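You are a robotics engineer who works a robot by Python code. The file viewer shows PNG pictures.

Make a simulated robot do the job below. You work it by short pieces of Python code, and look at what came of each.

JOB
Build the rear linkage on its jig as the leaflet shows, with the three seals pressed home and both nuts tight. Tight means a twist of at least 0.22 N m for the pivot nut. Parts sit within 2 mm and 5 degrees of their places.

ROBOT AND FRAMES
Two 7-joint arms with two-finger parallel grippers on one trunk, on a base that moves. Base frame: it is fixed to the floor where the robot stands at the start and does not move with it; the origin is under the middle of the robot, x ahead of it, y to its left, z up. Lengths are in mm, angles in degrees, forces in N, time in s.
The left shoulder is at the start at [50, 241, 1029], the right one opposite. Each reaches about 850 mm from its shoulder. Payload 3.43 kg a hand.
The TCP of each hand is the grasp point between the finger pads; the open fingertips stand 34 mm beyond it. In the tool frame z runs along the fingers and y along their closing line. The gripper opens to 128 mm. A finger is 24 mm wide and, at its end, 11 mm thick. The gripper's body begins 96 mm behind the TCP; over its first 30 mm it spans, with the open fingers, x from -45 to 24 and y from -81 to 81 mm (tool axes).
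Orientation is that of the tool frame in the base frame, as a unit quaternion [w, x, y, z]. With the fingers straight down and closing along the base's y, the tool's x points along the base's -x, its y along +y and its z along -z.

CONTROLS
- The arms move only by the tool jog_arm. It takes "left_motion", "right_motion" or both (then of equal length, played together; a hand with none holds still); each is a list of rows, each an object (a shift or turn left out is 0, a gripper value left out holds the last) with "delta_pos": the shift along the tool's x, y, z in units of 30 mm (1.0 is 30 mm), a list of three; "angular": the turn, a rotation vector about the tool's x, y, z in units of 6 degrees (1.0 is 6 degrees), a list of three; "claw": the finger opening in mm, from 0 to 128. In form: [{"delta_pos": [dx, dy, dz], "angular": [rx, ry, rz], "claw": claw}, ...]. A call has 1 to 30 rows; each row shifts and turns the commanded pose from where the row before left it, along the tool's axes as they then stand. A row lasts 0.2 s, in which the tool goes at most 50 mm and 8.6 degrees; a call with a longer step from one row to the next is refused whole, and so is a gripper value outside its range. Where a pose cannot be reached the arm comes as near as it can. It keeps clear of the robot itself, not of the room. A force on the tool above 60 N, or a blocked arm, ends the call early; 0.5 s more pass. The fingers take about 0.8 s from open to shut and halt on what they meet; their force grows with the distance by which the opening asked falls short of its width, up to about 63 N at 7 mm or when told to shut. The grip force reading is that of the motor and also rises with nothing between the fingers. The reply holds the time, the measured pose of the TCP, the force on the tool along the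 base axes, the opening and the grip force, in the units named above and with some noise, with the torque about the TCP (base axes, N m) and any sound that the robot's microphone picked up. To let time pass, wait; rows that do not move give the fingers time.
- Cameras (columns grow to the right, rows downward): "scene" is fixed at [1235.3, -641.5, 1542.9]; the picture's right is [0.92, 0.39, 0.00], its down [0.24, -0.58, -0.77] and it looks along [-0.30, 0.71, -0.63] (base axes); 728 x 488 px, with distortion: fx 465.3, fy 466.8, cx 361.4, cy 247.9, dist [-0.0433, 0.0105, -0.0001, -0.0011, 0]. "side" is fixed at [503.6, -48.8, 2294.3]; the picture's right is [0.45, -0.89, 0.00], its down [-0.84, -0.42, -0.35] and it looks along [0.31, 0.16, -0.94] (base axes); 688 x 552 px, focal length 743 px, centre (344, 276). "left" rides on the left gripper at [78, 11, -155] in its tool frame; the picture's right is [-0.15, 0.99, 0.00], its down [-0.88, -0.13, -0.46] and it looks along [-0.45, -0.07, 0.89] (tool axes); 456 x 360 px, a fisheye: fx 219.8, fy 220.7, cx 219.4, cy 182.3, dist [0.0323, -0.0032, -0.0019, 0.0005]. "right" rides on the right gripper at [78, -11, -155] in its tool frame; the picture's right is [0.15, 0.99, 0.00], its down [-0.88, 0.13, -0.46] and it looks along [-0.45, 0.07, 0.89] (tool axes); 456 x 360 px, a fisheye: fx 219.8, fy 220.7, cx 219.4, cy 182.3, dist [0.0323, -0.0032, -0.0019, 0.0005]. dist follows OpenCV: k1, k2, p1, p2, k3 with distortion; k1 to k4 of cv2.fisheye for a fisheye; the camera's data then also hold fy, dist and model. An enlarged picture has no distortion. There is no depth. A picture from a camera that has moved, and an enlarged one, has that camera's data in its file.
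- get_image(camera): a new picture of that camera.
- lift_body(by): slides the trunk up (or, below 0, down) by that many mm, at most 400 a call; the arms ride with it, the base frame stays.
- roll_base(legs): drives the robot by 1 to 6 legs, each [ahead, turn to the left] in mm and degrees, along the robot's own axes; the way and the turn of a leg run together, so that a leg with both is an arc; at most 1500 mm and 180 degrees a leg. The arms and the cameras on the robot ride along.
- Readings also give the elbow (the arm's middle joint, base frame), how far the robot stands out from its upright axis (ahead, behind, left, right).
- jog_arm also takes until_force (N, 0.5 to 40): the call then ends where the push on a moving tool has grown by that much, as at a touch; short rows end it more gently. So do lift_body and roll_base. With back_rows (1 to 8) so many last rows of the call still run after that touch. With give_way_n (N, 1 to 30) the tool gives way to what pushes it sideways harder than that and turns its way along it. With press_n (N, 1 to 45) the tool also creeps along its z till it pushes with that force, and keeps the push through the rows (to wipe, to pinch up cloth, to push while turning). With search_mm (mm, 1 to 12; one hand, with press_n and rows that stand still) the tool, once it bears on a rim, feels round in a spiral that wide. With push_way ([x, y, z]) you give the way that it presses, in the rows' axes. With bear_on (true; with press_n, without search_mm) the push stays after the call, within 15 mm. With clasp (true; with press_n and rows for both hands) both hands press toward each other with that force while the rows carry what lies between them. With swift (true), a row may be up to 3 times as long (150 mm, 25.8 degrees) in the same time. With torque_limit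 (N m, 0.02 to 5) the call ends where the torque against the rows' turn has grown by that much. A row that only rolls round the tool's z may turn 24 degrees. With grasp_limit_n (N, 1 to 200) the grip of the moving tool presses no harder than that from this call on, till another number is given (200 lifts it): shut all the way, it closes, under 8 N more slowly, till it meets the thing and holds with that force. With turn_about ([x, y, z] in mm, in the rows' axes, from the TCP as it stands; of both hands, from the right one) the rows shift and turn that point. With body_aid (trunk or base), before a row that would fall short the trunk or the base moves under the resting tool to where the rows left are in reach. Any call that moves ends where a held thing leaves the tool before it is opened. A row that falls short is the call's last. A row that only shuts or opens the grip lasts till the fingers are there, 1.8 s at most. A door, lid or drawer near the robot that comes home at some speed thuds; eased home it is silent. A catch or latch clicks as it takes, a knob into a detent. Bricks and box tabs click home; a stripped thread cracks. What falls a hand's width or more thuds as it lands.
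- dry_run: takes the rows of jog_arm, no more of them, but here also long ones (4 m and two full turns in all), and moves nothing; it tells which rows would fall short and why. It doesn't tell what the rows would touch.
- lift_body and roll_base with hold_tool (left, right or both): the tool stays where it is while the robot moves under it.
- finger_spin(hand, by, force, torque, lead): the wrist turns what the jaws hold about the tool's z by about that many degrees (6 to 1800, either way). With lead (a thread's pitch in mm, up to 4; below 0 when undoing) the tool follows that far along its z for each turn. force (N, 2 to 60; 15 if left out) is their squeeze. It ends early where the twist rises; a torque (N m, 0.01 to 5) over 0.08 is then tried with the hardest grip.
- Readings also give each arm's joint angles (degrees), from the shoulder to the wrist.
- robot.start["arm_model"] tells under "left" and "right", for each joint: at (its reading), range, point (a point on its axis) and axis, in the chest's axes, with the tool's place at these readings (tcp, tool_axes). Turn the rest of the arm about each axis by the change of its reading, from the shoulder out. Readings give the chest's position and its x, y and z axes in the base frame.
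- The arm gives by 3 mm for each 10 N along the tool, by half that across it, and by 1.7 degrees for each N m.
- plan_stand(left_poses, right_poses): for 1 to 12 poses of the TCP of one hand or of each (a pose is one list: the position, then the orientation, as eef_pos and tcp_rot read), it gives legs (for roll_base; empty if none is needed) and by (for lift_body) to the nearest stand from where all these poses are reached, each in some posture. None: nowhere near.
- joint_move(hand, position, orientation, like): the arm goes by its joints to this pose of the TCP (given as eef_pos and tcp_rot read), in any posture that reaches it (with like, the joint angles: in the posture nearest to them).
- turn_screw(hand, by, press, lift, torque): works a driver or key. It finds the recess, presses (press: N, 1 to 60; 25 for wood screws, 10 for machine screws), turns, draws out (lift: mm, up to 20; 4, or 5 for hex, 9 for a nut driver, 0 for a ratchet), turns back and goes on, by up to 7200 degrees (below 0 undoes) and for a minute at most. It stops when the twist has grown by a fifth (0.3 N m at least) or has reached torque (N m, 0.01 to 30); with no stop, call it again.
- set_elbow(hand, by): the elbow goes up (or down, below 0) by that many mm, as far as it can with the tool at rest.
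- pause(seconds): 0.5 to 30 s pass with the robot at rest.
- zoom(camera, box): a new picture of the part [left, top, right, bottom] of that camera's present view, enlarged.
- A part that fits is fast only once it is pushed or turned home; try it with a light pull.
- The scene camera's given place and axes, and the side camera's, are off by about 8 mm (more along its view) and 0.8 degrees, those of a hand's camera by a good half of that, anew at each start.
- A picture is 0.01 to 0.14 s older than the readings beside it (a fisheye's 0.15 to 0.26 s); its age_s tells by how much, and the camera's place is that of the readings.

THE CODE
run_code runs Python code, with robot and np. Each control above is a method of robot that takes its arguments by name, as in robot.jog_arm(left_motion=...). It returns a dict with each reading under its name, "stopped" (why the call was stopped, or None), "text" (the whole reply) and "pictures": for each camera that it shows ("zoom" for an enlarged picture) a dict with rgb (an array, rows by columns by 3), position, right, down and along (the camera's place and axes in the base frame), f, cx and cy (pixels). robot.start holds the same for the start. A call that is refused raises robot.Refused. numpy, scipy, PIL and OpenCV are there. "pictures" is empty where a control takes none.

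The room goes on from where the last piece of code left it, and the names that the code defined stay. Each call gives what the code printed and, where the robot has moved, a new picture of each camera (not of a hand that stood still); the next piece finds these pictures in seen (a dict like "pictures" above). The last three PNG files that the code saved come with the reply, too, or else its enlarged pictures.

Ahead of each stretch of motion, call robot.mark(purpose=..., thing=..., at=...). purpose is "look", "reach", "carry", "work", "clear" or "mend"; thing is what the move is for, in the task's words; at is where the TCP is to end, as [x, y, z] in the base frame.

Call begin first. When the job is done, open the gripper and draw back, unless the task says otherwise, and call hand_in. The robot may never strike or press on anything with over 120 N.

Request:
begin()

```text
The code runs in /workdir/runs/start0.
time: 0.0
left_eef_pos: [367.4, 243.2, 1057.5]
left_tcp_rot: [0.0, -0.002, 1.0, 0.0]
left_wrist_force: [-0.1, -0.2, 0.1]
left_torque: [0.03, 0.0, 0.0]
left_width: 128.2
left_grasp_force: 0.1
left_joint angles: [-18.2, 138.8, 46.3, 102.4, 138.7, -94.4, 42.6]
left_elbow: [143.2, 434.2, 1254.7]
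right_eef_pos: [470.8, -127.6, 1154.2]
right_tcp_rot: [0.0, 0.0, 1.0, 0.001]
right_wrist_force: [-0.9, -0.4, 0.9]
right_torque: [0.0, 0.01, 0.01]
right_width: 128.2
right_grasp_force: 0.0
right_joint angles: [137.3, 13.0, -105.5, 51.7, -50.5, 115.2, -138.6]
right_elbow: [264.5, -290.8, 1251.5]
trunk travel left (down, up): [-200.0, 201.0]
robot x, y, heading: [-2.4, 3.9, 0.2]
stands out: [520.0, 280.0, 509.0, 363.0]
chest position: [0.3, -0.0, 1028.5]
chest axes: [[1.0, 0.0, 0.0], [0.0, 1.0, 0.0], [0.0, 0.0, 1.0]]
at 0 s; pictures: scene, right, left, side
```

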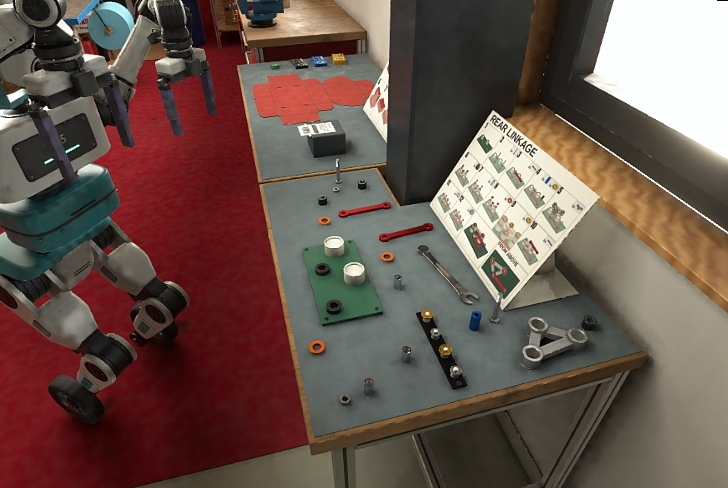

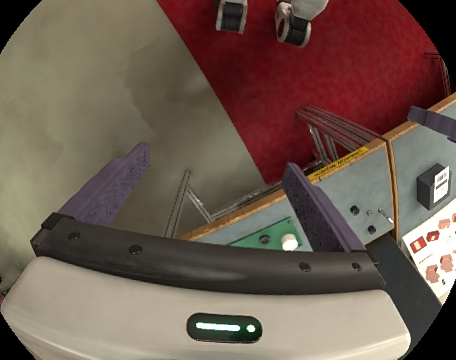

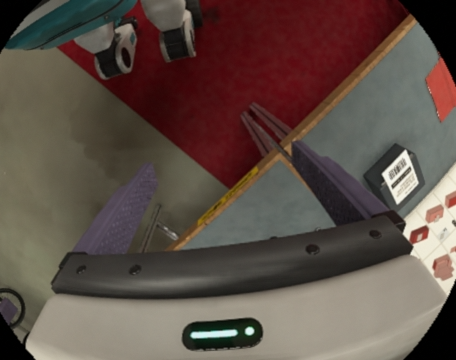

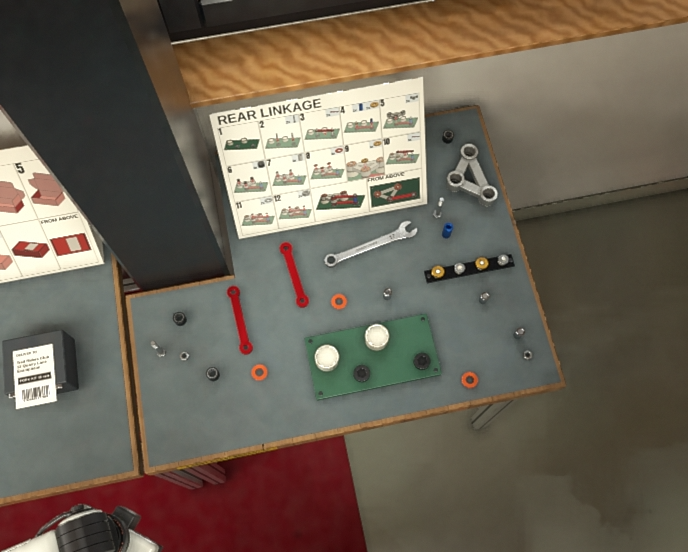

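```python
from PIL import Image
import json
print(robot.start.keys())
print(robot.start['arm_model'])
def Z(cam, box, name=None):
    r = robot.zoom(camera=cam, box=box)
    p = r['pictures']['zoom']
    if name: Image.fromarray(p['rgb']).save(name)
    return p
p=Z('side',[205,70,435,245],'a.png'); print(p['rgb'].shape, {k:v for k,v in p.items() if k!='rgb'})
p=Z('scene',[420,100,610,320],'b.png')
```

```text
dict_keys(['stopped', 'text', 'time', 'left_eef_pos', 'left_tcp_rot', 'left_wrist_force', 'left_torque', 'left_width', 'left_grasp_force', 'left_joint angles', 'left_elbow', 'right_eef_pos', 'right_tcp_rot', 'right_wrist_force', 'right_torque', 'right_width', 'right_grasp_force', 'right_joint angles', 'right_elbow', 'trunk travel left (down, up)', 'robot x, y, heading', 'stands out', 'chest position', 'chest axes', 'pictures', 'arm_model'])
{'left': {'at': [-18.18, 138.81, 46.32, 102.42, 138.69, -94.43, 42.55], 'range': [[-66.0, 170.0], [-23.0, 147.0], [-147.0, 147.0], [2.0, 144.0], [-164.0, 164.0], [-115.0, 115.0], [-172.0, 172.0]], 'point': [[50.0, 176.8, 0.0], [50.0, 241.2, 0.0], [71.8, 302.4, 66.5], [138.9, 434.4, 226.4], [217.5, 380.3, 248.8], [367.5, 243.0, 264.7], [367.6, 243.0, 209.7]], 'axis': [[0.0, -1.0, 0.0], [0.9501, 0.0, -0.3119], [-0.2347, -0.6585, -0.715], [0.5453, 0.5197, -0.6577], [-0.7354, 0.6732, -0.0777], [-0.6752, -0.7376, -0.0006], [-0.0008, -0.0001, 1.0]], 'slides': [False, False, False, False, False, False, False], 'tcp': [367.7, 243.0, 28.7], 'tool_axes': [[-1.0, -0.0015, -0.0008], [-0.0015, 1.0, 0.0001], [0.0008, 0.0001, -1.0]]}, 'right': {'at': [137.3, 12.99, -105.48, 51.69, -50.49, 115.16, -138.6], 'range': [[-66.0, 170.0], [-23.0, 147.0], [-147.0, 147.0], [2.0, 144.0], [-164.0, 164.0], [-115.0, 115.0], [-172.0, 172.0]], 'point': [[50.0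, -176.7, 0.0], [50.0, -241.1, 0.0], [111.5, -262.1, 66.6], [261.7, -292.0, 221.6], [333.0, -249.9, 274.0], [471.5, -128.0, 361.1], [471.6, -127.9, 306.1]], 'axis': [[0.0, -1.0, 0.0], [0.7349, 0.0, -0.6781], [0.6608, -0.2248, 0.7161], [-0.6676, 0.2601, 0.6976], [0.6788, 0.5975, 0.4268], [-0.6607, 0.7507, -0.0002], [0.0015, 0.0011, -1.0]], 'slides': [False, False, False, False, False, False, False], 'tcp': [471.8, -127.7, 125.1], 'tool_axes': [[-1.0, 0.0008, -0.0015], [0.0008, 1.0, 0.0011], [0.0015, 0.0011, -1.0]]}}
(552, 688, 3) {'position': array([ 503.6,  -48.8, 2294.3]), 'right': array([ 0.4492, -0.8934,  0.    ]), 'down': array([-0.8384, -0.4215, -0.3456]), 'along': array([ 0.3088,  0.1552, -0.9384]), 'f': 2223.0, 'cx': 415.8, 'cy': 630.5, 'age_s': 0.127}
at 0 s; pictures: a.png, b.png
```

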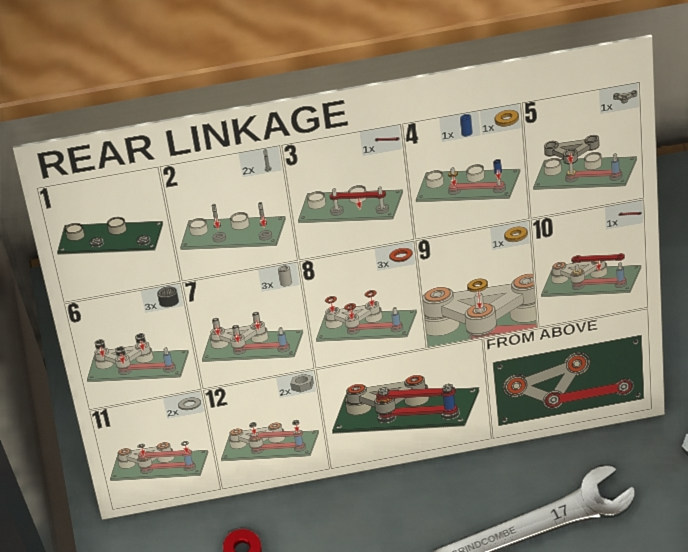

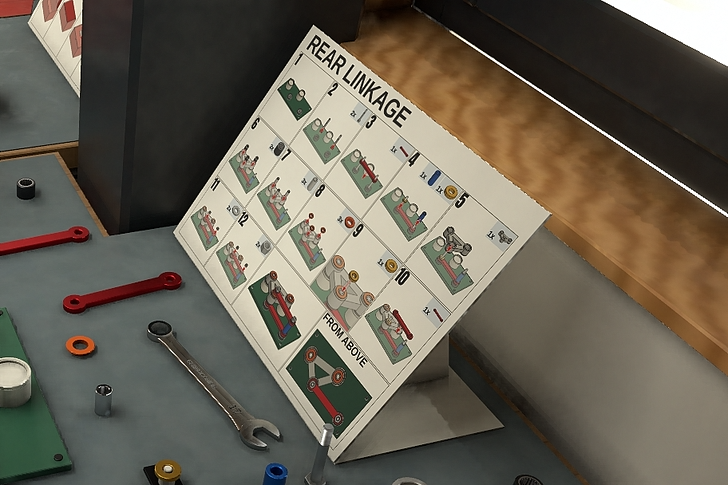

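```python
p=Z('side',[212,108,322,196],'a.png')
p=Z('side',[315,90,425,178],'b.png')
p=Z('side',[222,155,332,243],'c.png')
```

```text
at 0 s; pictures: a.png, b.png, c.png
```

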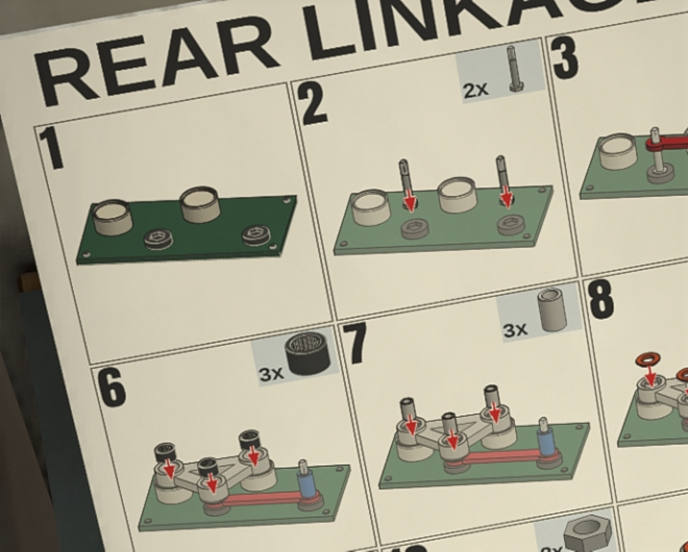

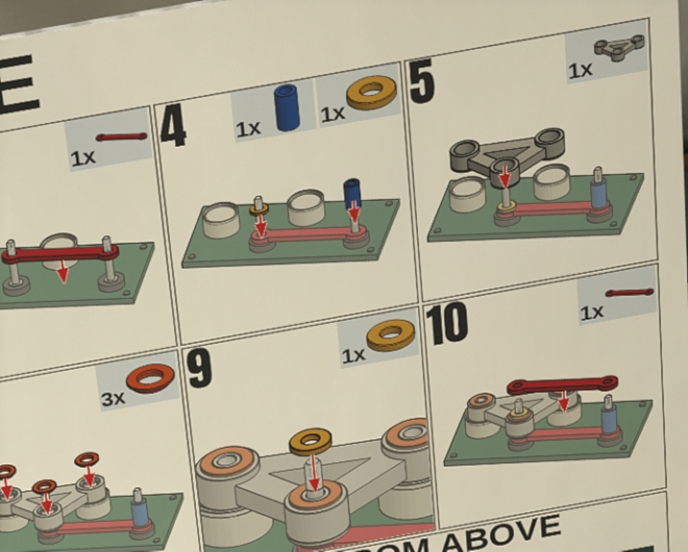

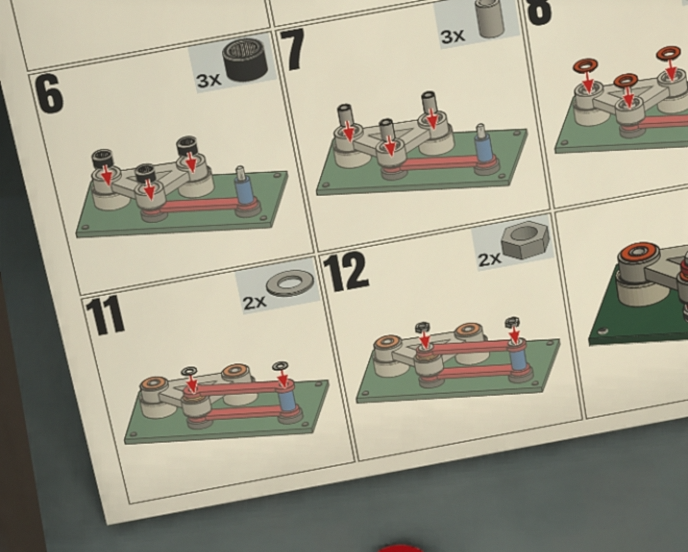

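```python
p=Z('side',[315,135,430,227],'a.png')
p=Z('side',[290,280,450,408],'b.png')
p=Z('side',[410,120,570,248],'c.png')
```

```text
at 0 s; pictures: a.png, b.png, c.png
```

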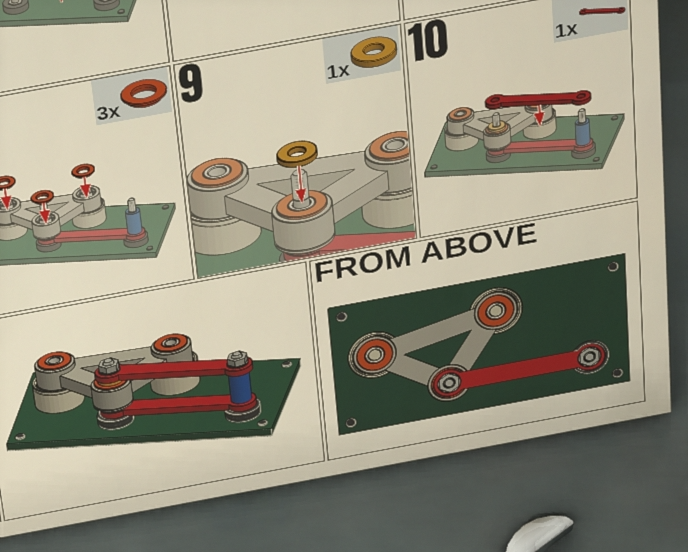

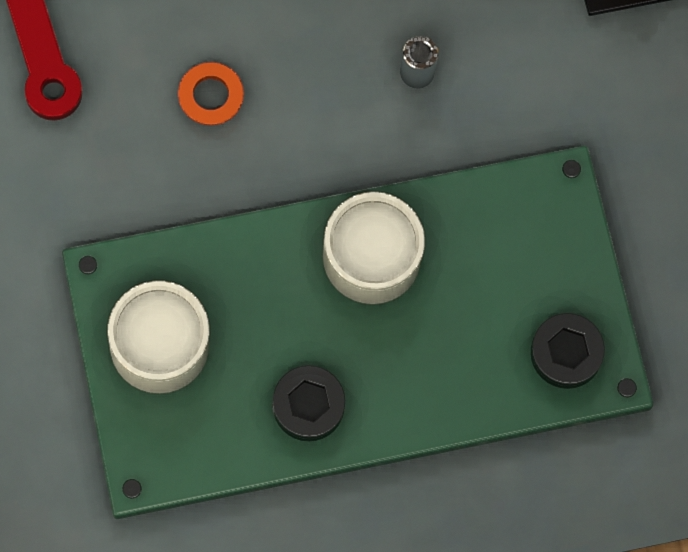

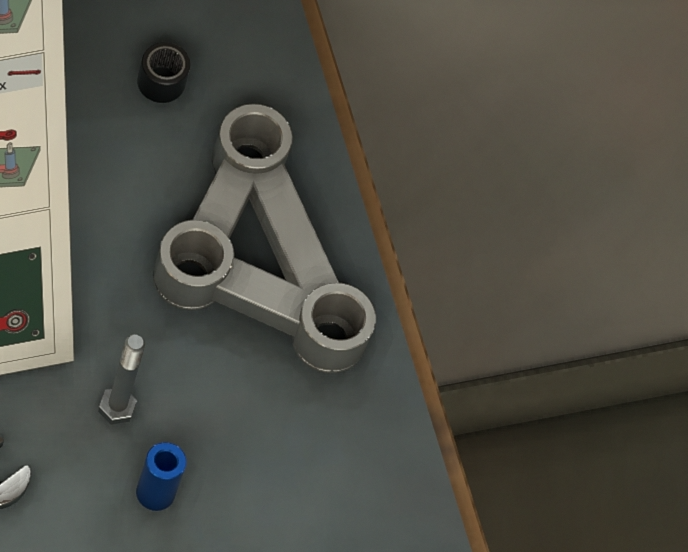

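```python
p=Z('side',[410,240,570,400],'a.png')
p=Z('side',[135,280,290,400],'b.png')
p=Z('side',[270,205,430,325],'c.png')
```

```text
at 0 s; pictures: a.png, b.png, c.png
```

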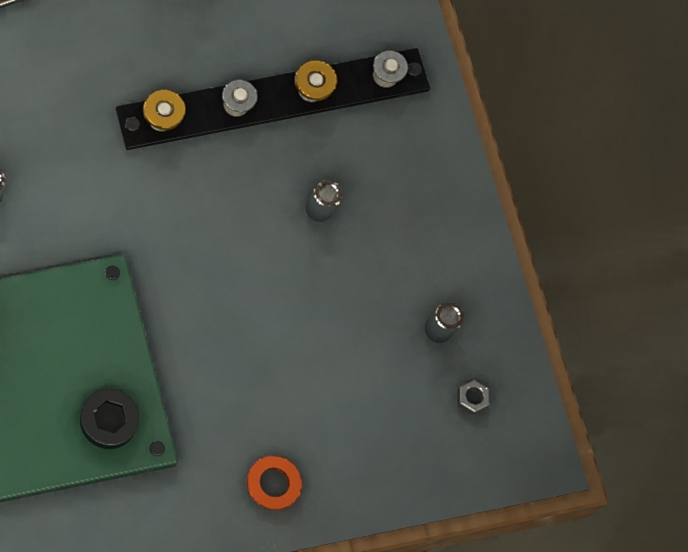

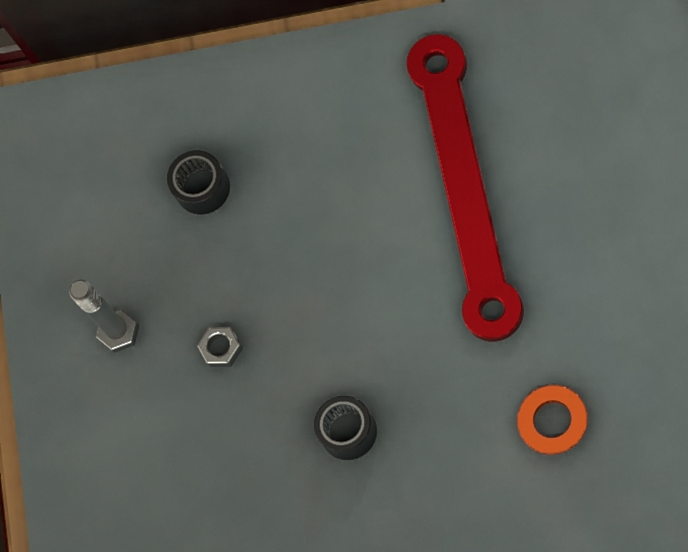

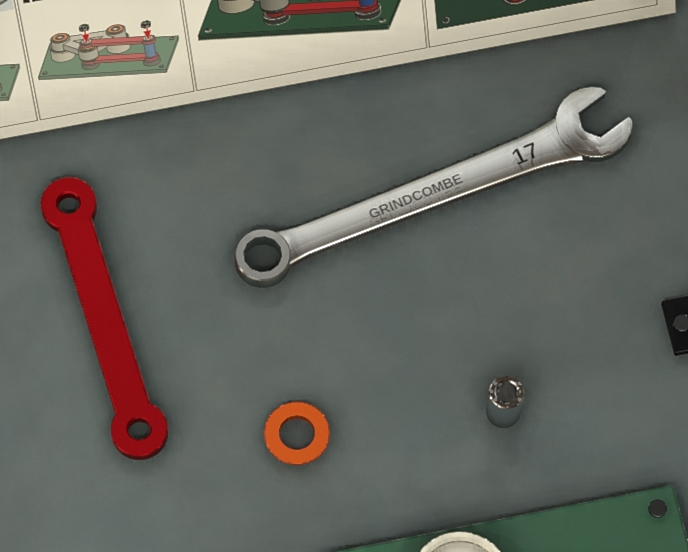

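```python
ZS={}
ZS['s_jig']=Z('scene',[280,225,430,325],'a.png')
ZS['s_rack']=Z('scene',[370,295,520,395],'b.png')
ZS['s_rock']=Z('scene',[460,280,610,380],'c.png')
for k,p in ZS.items(): print(k,{k:v for k,v in p.items() if k!='rgb'}, p['rgb'].shape)
```

```text
s_jig {'position': array([1235.3, -641.5, 1542.9]), 'right': array([0.9223, 0.3865, 0.    ]), 'down': array([ 0.2449, -0.5844, -0.7736]), 'along': array([-0.299 ,  0.7135, -0.6337]), 'f': 2252.2, 'cx': 394.8, 'cy': 111.4, 'age_s': 0.092} (485, 728, 3)
s_rack {'position': array([1235.3, -641.5, 1542.9]), 'right': array([0.9223, 0.3865, 0.    ]), 'down': array([ 0.2449, -0.5844, -0.7736]), 'along': array([-0.299 ,  0.7135, -0.6337]), 'f': 2232.2, 'cx': -41.2, 'cy': -225.4, 'age_s': 0.092} (485, 728, 3)
s_rock {'position': array([1235.3, -641.5, 1542.9]), 'right': array([0.9223, 0.3865, 0.    ]), 'down': array([ 0.2449, -0.5844, -0.7736]), 'along': array([-0.299 ,  0.7135, -0.6337]), 'f': 2199.3, 'cx': -467.6, 'cy': -149.6, 'age_s': 0.092} (485, 728, 3)
at 0 s; pictures: a.png, b.png, c.png
```

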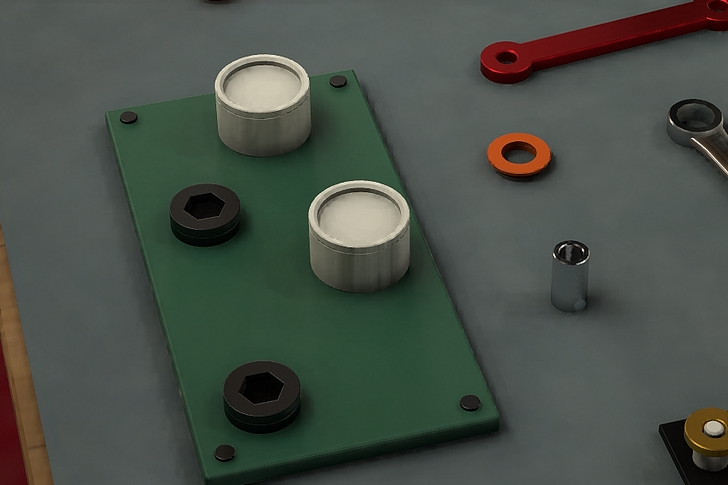

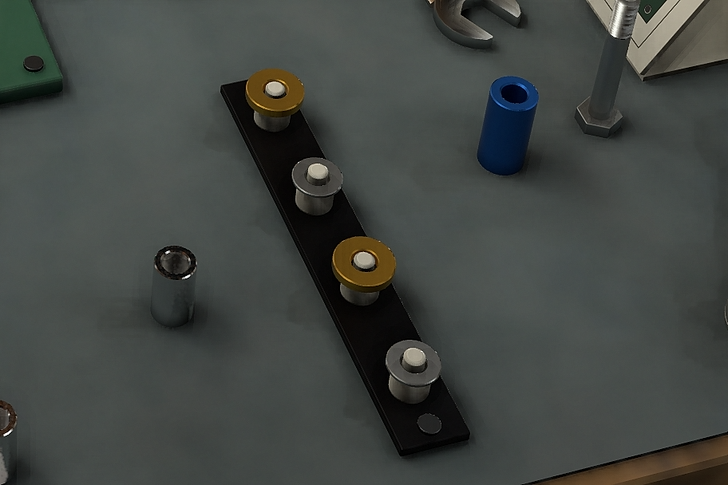

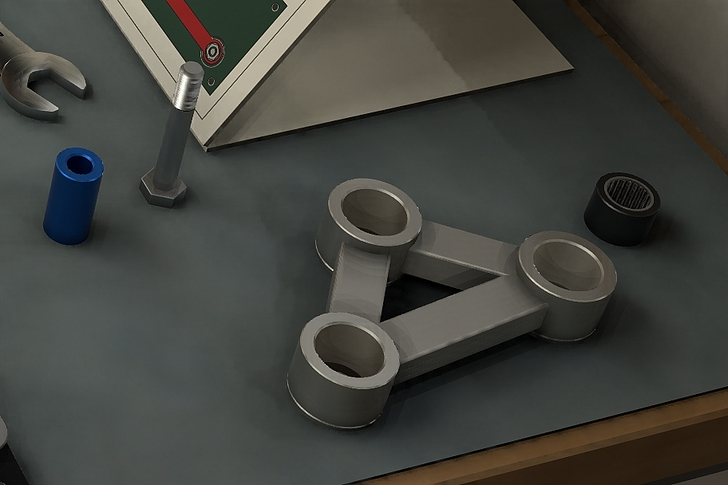

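```python
ZS['s_far']=Z('scene',[290,150,440,250],'a.png')
ZS['s_near']=Z('scene',[290,325,440,425],'b.png')
ZS['s_mid']=Z('scene',[360,215,510,315],'c.png')
```

```text
at 0 s; pictures: a.png, b.png, c.png
```

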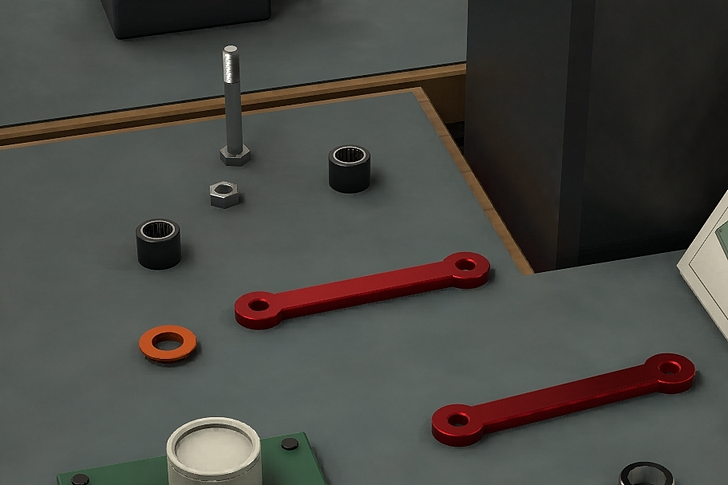

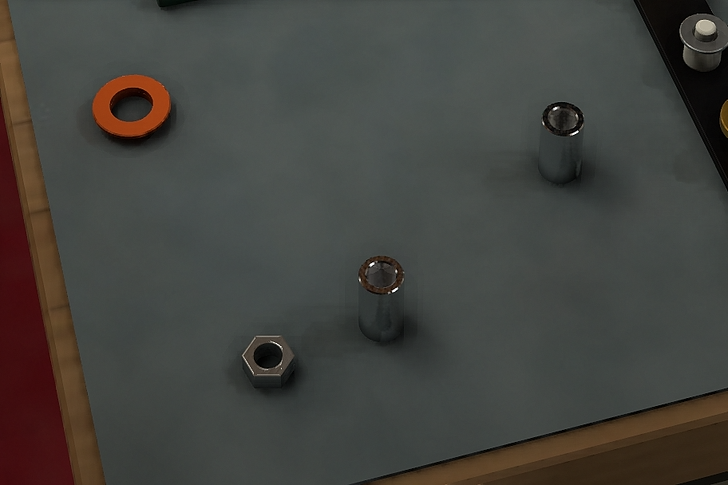

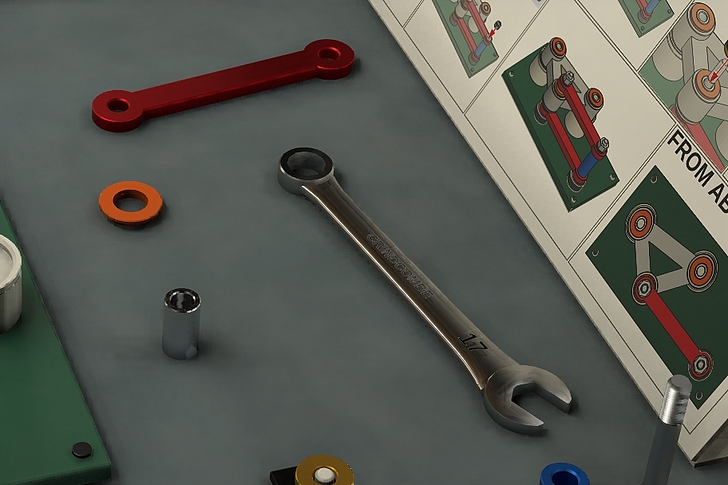

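```python
import cv2
np.set_printoptions(precision=2, suppress=True, linewidth=160)
ZS['t_jig']=Z('side',[290,280,450,408])
ZS['t_rock']=Z('side',[410,120,570,248])
ZS['t_rack']=Z('side',[410,240,570,400])
ZS['t_far']=Z('side',[135,280,290,400])
ZS['t_mid']=Z('side',[270,205,430,325])
def ray(p,u,v):
    d=p['right']*(u-p['cx'])/p['f']+p['down']*(v-p['cy'])/p.get('fy',p['f'])+p['along']
    return np.array(p['position'],float), d/np.linalg.norm(d)
def proj(p,X):
    X=np.asarray(X,float)-p['position']
    z=X@p['along']
    return np.stack([p['cx']+p['f']*(X@p['right'])/z, p['cy']+p.get('fy',p['f'])*(X@p['down'])/z],-1)
def triang(rays):
    A=np.zeros((3,3));b=np.zeros(3)
    for o,d in rays:
        M=np.eye(3)-np.outer(d,d);A+=M;b+=M@o
    X=np.linalg.solve(A,b)
    return X,[np.linalg.norm(np.cross(X-o,d)) for o,d in rays]
def onz(p,u,v,z):
    o,d=ray(p,u,v); return o+d*(z-o[2])/d[2]
obs={
'cupA':[('t_jig',158.5,329),('s_jig',263,83.5)],
'cupB':[('t_jig',374,240),('s_jig',359,213.5)],
'sockP':[('t_jig',308.5,400.5),('s_jig',205,205)],
'sockQ':[('t_jig',568.5,348),('s_jig',262,387.5)],
'scr1':[('t_jig',88,264),('s_jig',338,80.5)],
'scr2':[('t_jig',571.5,168),('s_jig',470,402)],
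'scr3':[('t_jig',132,488),('s_jig',128.5,117)],
'scr4':[('t_jig',627,386.5),('s_jig',225,452)],
'seal_mid':[('t_jig',211,93),('s_jig',519,153)],
'sleeve_mid':[('t_jig',421,52),('s_jig',571,252)],
'linkR_n':[('t_mid',139,429),('s_mid',118,105)],
'linkR_f':[('t_mid',68.5,202),('s_mid',329,53)],
'linkL_n':[('t_far',492,309),('s_far',258,304)],
'linkL_f':[('t_far',436,61),('s_far',466,263)],
'seal_L':[('t_far',552,418.5),('s_far',167.5,342)],
'bear_L1':[('t_far',343,422),('s_far',158,230)],
'bear_L2':[('t_far',194,175),('s_far',349.5,155)],
'nut_L':[('t_far',218.5,344),('s_far',224,189)],
'bolt_L':[('t_far',81,290),('s_far',231,48)],
'bolt_R':[('t_rock',135,342),('s_rock',191.5,68)],
'spacer':[('t_rock',166,461),('s_rock',79.5,164)],
'bear_R':[('t_rock',165.5,62),('s_rock',628.5,192.5)],
'rk1':[('t_rock',256,136),('s_rock',567.5,265)],
'rk2':[('t_rock',197,253),('s_rock',375,212.5)],
'rk3':[('t_rock',338.5,316),('s_rock',349.5,350)],
'gold1':[('t_rack',164,109),('s_rack',275,91)],
'wash1':[('t_rack',239.5,96),('s_rack',317.5,176)],
'gold2':[('t_rack',316,79),('s_rack',364,261)],
'wash2':[('t_rack',390.5,67),('s_rack',413.5,362)],
'sleeve_R1':[('t_rack',326.5,194),('s_near',563,118)],
'sleeve_R2':[('t_rack',448,317),('s_near',381.5,274)],
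'nut_R':[('t_rack',474.5,395.5),('s_near',268,355)],
'seal_R':[('t_rack',274.5,482.5),('s_near',131.5,105)],
}
P0={}
for k,o in obs.items():
    X,e=triang([ray(ZS[n],u,v) for n,u,v in o]); P0[k]=X
    print(k,X,np.round(e,1))
```

```text
cupA [822.35 151.96 827.44] [7.8 7.8]
cupB [906.84  79.96 827.84] [7.7 7.7]
sockP [826.86  75.2  809.68] [7.6 7.6]
sockQ [904.99 -24.22 809.5 ] [7.3 7.3]
scr1 [841.83 200.77 799.45] [7.9 7.9]
scr2 [990.5   11.81 799.83] [7.5 7.5]
scr3 [753.91 131.88 799.12] [7.5 7.5]
scr4 [902.61 -57.   799.73] [6.9 6.9]
seal_mid [948.31 187.68 794.19] [8.3 8.3]
sleeve_mid [1005.52  101.37  819.87] [8. 8.]
linkR_n [914.72 258.21 795.79] [8.6 8.6]
linkR_f [1006.4   346.39  796.35] [8.9 8.9]
linkL_n [770.85 315.43 795.72] [8.3 8.3]
linkL_f [866.61 399.49 796.29] [8.9 8.9]
seal_L [737.74 265.52 793.11] [7.9 7.9]
bear_L1 [691.39 347.76 806.87] [8.2 8.2]
bear_L2 [763.02 470.32 806.23] [8.5 8.5]
nut_L [699.18 421.71 794.27] [8.5 8.5]
bolt_L [684.45 467.71 865.39] [9.1 9.1]
bolt_R [1229.92   83.92  868.08] [8.6 8.6]
spacer [1195.34   46.82  830.34] [8.7 8.7]
bear_R [1419.09  141.75  810.66] [9.8 9.8]
rk1 [1394.79   80.32  818.32] [9.8 9.8]
rk2 [1317.6    80.66  817.06] [9.3 9.3]
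rk3 [1316.66    1.01  816.97] [9. 9.]
gold1 [1097.88   26.63  811.06] [8.1 8.1]
wash1 [1127.8   -11.52  809.1 ] [8.3 8.3]
gold2 [1158.06  -49.73  811.87] [7.9 7.9]
wash2 [1188.03  -87.98  808.67] [8.2 8.2]
sleeve_R1 [1088.72  -84.44  817.94] [7.9 7.9]
sleeve_R2 [1049.11 -179.65  816.93] [7.2 7.2]
nut_R [1018.03 -214.5   794.75] [6.4 6.4]
seal_R [ 915.92 -128.04  793.5 ] [6.7 6.7]
at 0 s; pictures: 021_zoom.png, 022_zoom.png, 023_zoom.png
```

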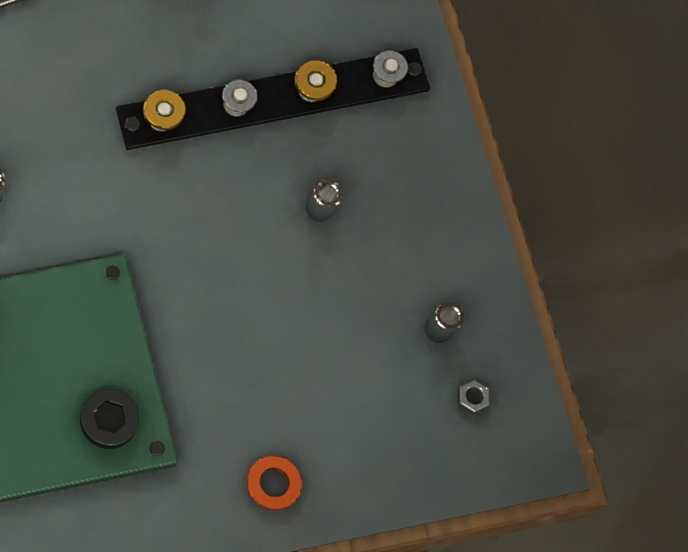

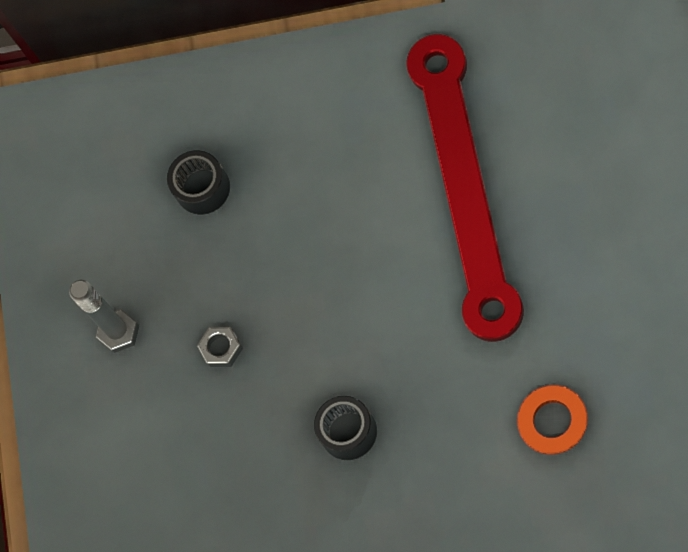

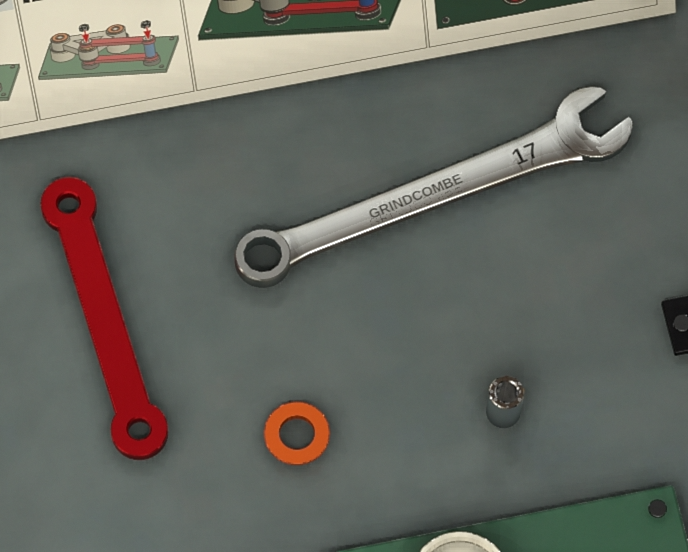

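```python
O=(P0['scr1']+P0['scr2']+P0['scr3']+P0['scr4'])/4
uu=(P0['scr2']-P0['scr1']+P0['scr4']-P0['scr3']);uu[2]=0;uu/=np.linalg.norm(uu)
nn=np.array([-uu[1],uu[0],0])
print(O,uu,nn,np.degrees(np.arctan2(nn[1],nn[0])))
def toB(X): return np.array([(X-O)@uu,(X-O)@nn,X[2]])
for k,X in P0.items(): print(k,toB(X))
S=robot.start['pictures']['side']; C=robot.start['pictures']['scene']
print({k:v for k,v in C.items() if k!='rgb'})
def undist_ray(p,u,v):
    if p.get('model')=='fisheye' or (p.get('dist') is not None and len(p['dist'])==4):
        K=np.array([[p['f'],0,p['cx']],[0,p['fy'],p['cy']],[0,0,1]])
        x,y=cv2.fisheye.undistortPoints(np.array([[[u,v]]],float),K,np.array(p['dist'],float))[0,0]
    elif p.get('dist') is not None:
        K=np.array([[p['f'],0,p['cx']],[0,p['fy'],p['cy']],[0,0,1]])
        x,y=cv2.undistortPoints(np.array([[[u,v]]],float),K,np.array(p['dist'],float))[0,0]
    else:
        x,y=(u-p['cx'])/p['f'],(v-p['cy'])/p['f']
    d=p['right']*x+p['down']*y+p['along']
    return np.array(p['position'],float),d/np.linalg.norm(d)
for nm,a,b in [('FR',(566,385),(310,444)),('BR',(479,105),(648,352)),('leafBL',(239,238),(430,203)),('leafBR',(427,204),(503,311)),('leafTL',(210,116),(494,111)),('leafTR',(423,78),(600,196)),('FL',(143,474),(259,181))]:
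    X,e=triang([undist_ray(S,*a),undist_ray(C,*b)]); print(nm,toB(X),e)
for nm,a in [('pillar1',(233,276)),('pillar2',(126,294))]:
    print(nm,toB(onz(S,*a,780)))
print('robot',toB(np.zeros(3)))
ZS['s_robot']=Z('scene',[0,0,240,160],'a.png')
p=Z('scene',[0,140,420,420],'b.png')
```

```text
[872.21  71.87 799.53] [ 0.62 -0.79  0.  ] [0.79 0.62 0.  ] 38.20408981208876
cupA [-93.78  10.35 827.44]
cupB [ 15.06  32.22 827.84]
sockP [-30.67 -33.58 809.68]
sockQ [ 95.78 -33.67 809.5 ]
scr1 [-120.09   55.85  799.45]
scr2 [120.35  55.81 799.83]
scr3 [-120.32  -55.85  799.12]
scr4 [120.06 -55.81 799.73]
seal_mid [-43.94 131.42 794.19]
sleeve_mid [ 59.27 123.   819.87]
linkR_n [-120.14  148.65  795.79]
linkR_f [-132.73  275.23  796.35]
linkL_n [-254.08   70.98  795.72]
linkL_f [-260.92  198.22  796.29]
seal_L [-235.34   14.1   793.11]
bear_L1 [-328.63   28.54  806.87]
bear_L2 [-380.64  160.62  806.23]
nut_L [-381.93   80.39  794.27]
bolt_L [-427.18   97.27  865.39]
bolt_R [211.75 288.55 868.08]
spacer [219.53 238.42 830.34]
bear_R [283.31 472.96 810.66]
rk1 [316.55 415.88 818.32]
rk2 [268.55 355.44 817.06]
rk3 [330.56 305.43 816.97]
gold1 [175.11 149.36 811.06]
wash1 [223.6  149.27 809.1 ]
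gold2 [272.34 149.42 811.87]
wash2 [320.93 149.32 808.67]
sleeve_R1 [256.73  73.46 817.94]
sleeve_R2 [307.05 -16.54 816.93]
nut_R [315.21 -62.52 794.75]
seal_R [184.12 -89.29 793.5 ]
{'position': array([1235.3, -641.5, 1542.9]), 'right': array([0.92, 0.39, 0.  ]), 'down': array([ 0.24, -0.58, -0.77]), 'along': array([-0.3 ,  0.71, -0.63]), 'f': 465.3, 'cx': 361.4, 'cy': 247.9, 'fy': 466.8, 'dist': array([-0.04,  0.01, -0.  , -0.  ,  0.  ]), 'model': 'radial', 'age_s': 0.092}
FR [ 377.28 -138.91  782.4 ] [np.float64(4.985276313489856), np.float64(4.985276313489953)]
BR [378.89 545.18 794.33] [np.float64(10.76396115474409), np.float64(10.763961154744491)]
leafBL [-229.23  318.55  798.64] [np.float64(9.72831553113515), np.float64(9.72831553113534)]
leafBR [195.93 319.39 791.53] [np.float64(9.625184048894853), np.float64(9.625184048894646)]
leafTL [-227.24  469.   1055.84] [np.float64(10.84277201284748), np.float64(10.84277201284719)]
leafTR [ 196.32  465.44 1063.35] [np.float64(10.373157453956887), np.float64(10.37315745395666)]
FL [-492.54 -139.46  792.59] [np.float64(9.594009401554905), np.float64(9.594009401554782)]
pillar1 [-257.93  230.28  780.  ]
pillar2 [-489.72  235.35  780.  ]
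robot [-482.96 -729.84    0.  ]
at 0 s; pictures: a.png, b.png
```

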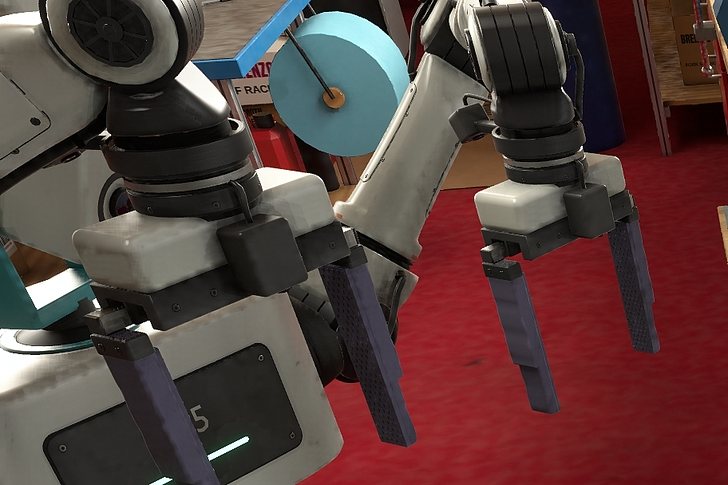

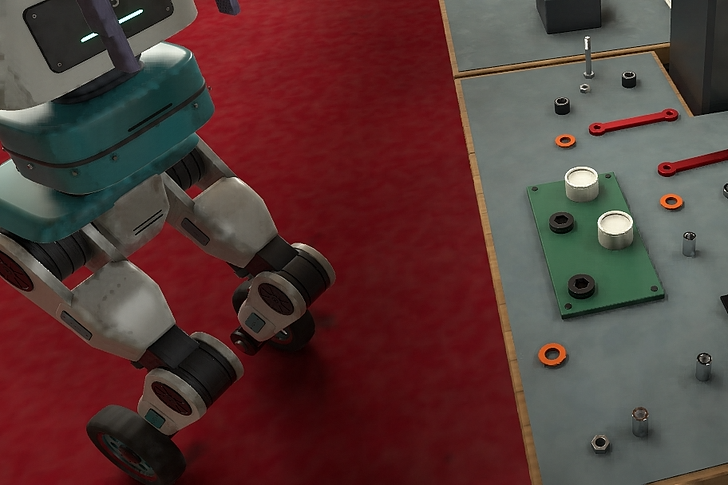

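```python
ZS['s_fing']=Z('scene',[105,70,226,151],'a.png')
ZS['s_fing2']=Z('scene',[20,120,141,201],'b.png')
ZS['r_start']=Z('right',[225,170,415,300],'c.png')
r=robot.get_image(camera='right'); print(r['text']); print({k:v for k,v in r['pictures']['right'].items() if k!='rgb'})
print({k:v for k,v in ZS['r_start'].items() if k!='rgb'},ZS['r_start']['rgb'].shape)
```

```text
taken
{'position': array([ 395. , -138.3, 1308.4]), 'right': array([-0.14,  0.99,  0.  ]), 'down': array([0.88, 0.13, 0.46]), 'along': array([ 0.45,  0.07, -0.89]), 'f': 219.8, 'cx': 219.4, 'cy': 182.3, 'fy': 220.7, 'dist': array([ 0.03, -0.  , -0.  ,  0.  ]), 'model': 'fisheye', 'age_s': 0.229}
{'position': array([ 395. , -138.3, 1308.4]), 'right': array([-0.14,  0.99,  0.  ]), 'down': array([0.88, 0.13, 0.46]), 'along': array([ 0.45,  0.07, -0.89]), 'f': 340.8, 'cx': -8.8, 'cy': 101.3, 'age_s': 0.229} (456, 456, 3)
at 0 s; pictures: a.png, b.png, c.png
```

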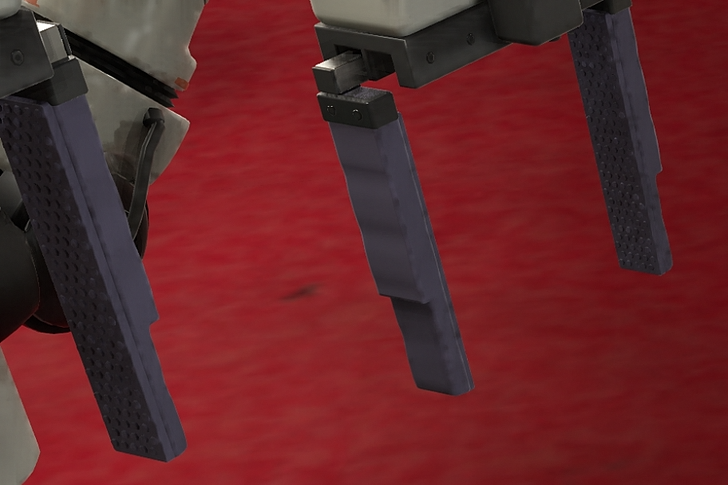

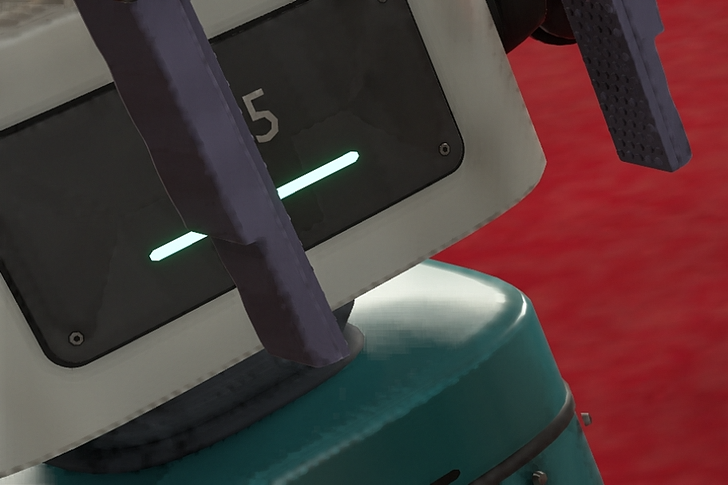

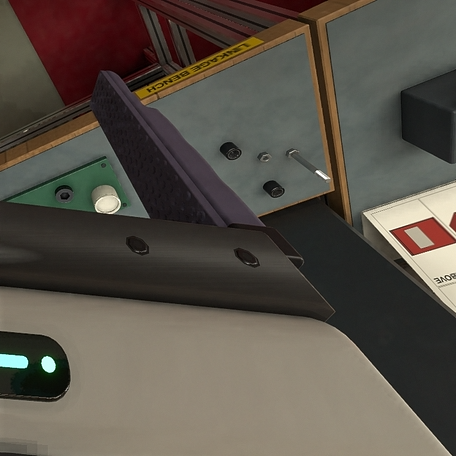

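```python
from scipy.spatial.transform import Rotation as Rot
from scipy.optimize import least_squares
def q2R(q): return Rot.from_quat([q[1],q[2],q[3],q[0]]).as_matrix()
def R2q(R):
    x,y,z,w=Rot.from_matrix(R).as_quat(); return [float(w),float(x),float(y),float(z)]
def camR(p):
    M=np.stack([p['right'],p['down'],p['along']],1).astype(float)
    U,_,Vt=np.linalg.svd(M); return U@Vt
def corrected(p,c):
    # c: 6-vector in the camera's own axes (rot deg, shift mm)
    R=camR(p); R2=R@Rot.from_rotvec(np.radians(c[:3])).as_matrix()
    q=dict(p); q['right'],q['down'],q['along']=R2.T; q['position']=np.asarray(p['position'],float)+R@c[3:6]
    return q
st=robot.start
TL=np.array(st['left_eef_pos']);TR=np.array(st['right_eef_pos'])
print(st['left_eef_pos'],st['left_tcp_rot'],st['right_eef_pos'],st['right_tcp_rot'])
known=[('s_fing',166,462,TR+[12,64,-34]),('s_fing',115,450,TR+[-12,64,-34]),
       ('s_fing',659,275,TL+[12,64,-34]),('s_fing',620,266,TL+[-12,64,-34]),
       ('s_fing',475,388,TL+[12,-64,-34]),('s_fing2',350,355,TR+[12,-64,-34])]
for n,u,v,X in known: print(proj(ZS[n],X),u,v)
obs['sockP'].append(('r_start',64,194)); obs['cupA'].append(('r_start',107,203)); obs['nut_L'].append(('r_start',265,158)); obs['bolt_L'].append(('r_start',327.5,178.5)); obs['scr3'].append(('r_start',103,164))
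groups=[['scr1','scr2','scr3','scr4'],['cupA','cupB'],['sockP','sockQ'],['seal_mid','seal_L','seal_R'],['sleeve_mid','sleeve_R1','sleeve_R2'],['linkR_n','linkR_f','linkL_n','linkL_f'],['bear_L1','bear_L2','bear_R'],['nut_L','nut_R'],['bolt_L','bolt_R'],['rk1','rk2','rk3'],['gold1','gold2'],['wash1','wash2']]
names=list(obs)
def res(x):
    cs={'s':x[:6],'t':x[6:12],'r':x[12:18]}
    cams={n:corrected(p,cs[n[0]]) for n,p in ZS.items()}
    X=dict(zip(names,x[18:].reshape(-1,3)))
    r=[]
    for k,o in obs.items():
        for n,u,v in o: r+=list((proj(cams[n],X[k])-[u,v])/0.8)
    for n,u,v,Xk in known: r+=list((proj(cams[n],Xk)-[u,v])/4)
    for g in groups:
        z=np.array([X[k][2] for k in g]); r+=list((z-z.mean())/0.2)
    r+=list(x[:3]/0.6)+list(x[3:6]/[6,6,10])+list(x[6:9]/0.6)+list(x[9:12]/[6,6,10])+list(x[12:15]/0.35)+list(x[15:18]/3.5)
    return np.array(r)
x0=np.r_[np.zeros(18),np.concatenate([P0[k] for k in names])]
sol=least_squares(res,x0,loss='soft_l1')
print(sol.x[:18].reshape(3,6),np.sqrt(np.mean(sol.fun**2)))
CAL={'scene':sol.x[:6].copy(),'side':sol.x[6:12].copy(),'right':np.zeros(6),'left':np.zeros(6)}
P=dict(zip(names,sol.x[18:].reshape(-1,3).copy()))
O=(P['scr1']+P['scr2']+P['scr3']+P['scr4'])/4
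uu=(P['scr2']-P['scr1']+P['scr4']-P['scr3']);uu[2]=0;uu/=np.linalg.norm(uu)
nn=np.array([-uu[1],uu[0],0])
print(O,np.degrees(np.arctan2(nn[1],nn[0])))
for k in names: print(k,P[k],toB(P[k]))
```

```text
[367.4, 243.2, 1057.5] [0.0, -0.002, 1.0, 0.0] [470.8, -127.6, 1154.2] [0.0, 0.0, 1.0, 0.001]
[109.05 466.64] 166 462
[ 54.34 453.76] 115 450
[610.75 272.47] 659 275
[568.58 264.31] 620 266
[425.26 385.03] 475 388
[295.15 357.8 ] 350 355
[[ 0.4  -0.68  0.02 -7.81  7.64  6.42]
 [-0.11  0.1  -0.2   1.4   0.04 -0.95]
 [-0.05 -0.02 -0.29  1.23  0.47  0.5 ]] 0.39432166217061676
[863.06  60.87 809.82] 38.510850638041944
cupA [813.19 140.3  836.98] [-93.2   10.43 836.98]
cupB [897.37  69.29 837.01] [ 14.77  32.09 837.01]
sockP [818.25  64.1  819.53] [-30.43 -33.05 819.53]
sockQ [896.37 -34.24 819.52] [ 95.16 -33.16 819.52]
scr1 [831.96 188.53 809.8 ] [-119.25   55.16  809.8 ]
scr2 [980.41   1.83 809.82] [119.28  55.06 809.82]
scr3 [745.63 119.85 809.8 ] [-119.27  -55.16  809.8 ]
scr4 [894.22 -66.72 809.85] [119.25 -55.06 809.85]
seal_mid [937.27 176.03 804.21] [-43.9  129.77 804.21]
sleeve_mid [994.67  91.13 828.37] [ 58.27 121.83 828.37]
linkR_n [903.49 245.62 806.33] [-119.39  146.67  806.33]
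linkR_f [993.4  333.53 806.35] [-132.19  271.76  806.35]
linkL_n [760.85 301.81 806.39] [-252.17   70.04  806.39]
linkL_f [854.87 385.58 806.41] [-259.18  195.77  806.41]
seal_L [728.53 252.13 804.2 ] [-233.42   13.82  804.2 ]
bear_L1 [682.09 333.42 817.95] [-325.95   28.1   817.95]
bear_L2 [752.03 454.71 817.93] [-377.31  158.35  817.93]
nut_L [689.29 406.21 806.41] [-378.42   79.06  806.41]
bolt_L [674.29 452.41 875.48] [-423.92   96.09  875.48]
bolt_R [1216.65   75.02  875.42] [209.1  285.49 875.42]
spacer [1182.51   37.78  838.81] [216.98 235.6  838.81]
bear_R [1402.67  133.44  817.97] [279.21 467.43 817.97]
rk1 [1379.18   72.44  825.64] [312.31 411.06 825.64]
rk2 [1302.73   71.88  825.56] [265.16 350.89 825.56]
rk3 [1302.27   -7.09  825.61] [326.66 301.37 825.61]
gold1 [1086.31   16.81  821.01] [173.49 147.26 821.01]
wash1 [1116.17  -20.65  818.81] [221.39 147.29 818.81]
gold2 [1146.17  -58.22  821.11] [269.47 147.38 821.11]
wash2 [1176.01  -96.2   818.82] [317.77 147.08 818.82]
sleeve_R1 [1078.3   -93.27  828.27] [254.64  72.44 828.27]
sleeve_R2 [1040.04 -187.88  828.27] [304.84 -16.4  828.27]
nut_R [1009.34 -222.47  806.45] [312.79 -61.96 806.45]
seal_R [ 907.96 -137.14  804.24] [182.9  -88.16 804.24]
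at 0 s; pictures: none, as the robot has not moved
```

```python
def cam_full(name):
    return robot.start['pictures'][name]
def proj_full(p,X):
    X=np.asarray(X,float)-p['position']; c=np.array([X@p['right'],X@p['down'],X@p['along']])
    K=np.array([[p['f'],0,p['cx']],[0,p.get('fy',p['f']),p['cy']],[0,0,1]])
    if p.get('model')=='fisheye':
        return cv2.fisheye.projectPoints(c.reshape(1,1,3),np.zeros(3),np.zeros(3),K,np.array(p['dist'],float))[0].ravel()
    d=np.array(p['dist'],float) if p.get('dist') is not None else np.zeros(5)
    return cv2.projectPoints(c.reshape(1,1,3),np.zeros(3),np.zeros(3),K,d)[0].ravel()
def zoom_at(cam,X,k=6):
    p=corrected(cam_full(cam),CAL[cam]); H,W=p['rgb'].shape[:2]
    u,v=proj_full(p,X); w,h=W/k/2,H/k/2
    u=np.clip(u,w,W-w);v=np.clip(v,h,H-h)
    raw=Z(cam,[float(u-w),float(v-h),float(u+w),float(v+h)])
    q=corrected(raw,CAL[cam]); q['raw']=raw; q['cam']=cam
    return q
def crop(p,X,half=60,s=4,gain=1.0):
    u,v=proj(p,X); M=np.array([[s,0,-s*(u-half)],[0,s,-s*(v-half)]])
    im=cv2.warpAffine(p['rgb'],M,(2*half*s,2*half*s),flags=cv2.INTER_CUBIC)
    if gain!=1: im=(255*(im/255.)**(1/gain)).astype(np.uint8)
    return im,M
def save(im,name): Image.fromarray(im).save(name)
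ims=[]
for k in ['seal_R','seal_L','nut_R','gold2','wash2','bear_R']:
    p=zoom_at('scene',P[k]); ims.append(crop(p,P[k]-[0,0,4],60,3,1.5)[0])
save(np.vstack([np.hstack(ims[:3]),np.hstack(ims[3:])]),'a.png')
c=(P['rk1']+P['rk2']+P['rk3'])/3
save(np.hstack([crop(zoom_at('scene',c),c,220,2,1.5)[0],crop(zoom_at('side',c),c,220,2,1.5)[0]]),'b.png')
ims=[]
for cam in ['scene','side']:
  for k in ['sockP','sockQ','cupB']:
    p=zoom_at(cam,P[k]); ims.append(crop(p,P[k]-[0,0,4],80,3,1.9 if 'sock' in k else 1)[0])
save(np.vstack([np.hstack(ims[:3]),np.hstack(ims[3:])]),'c.png')
```

```text
at 0 s; pictures: a.png, b.png, c.png
```

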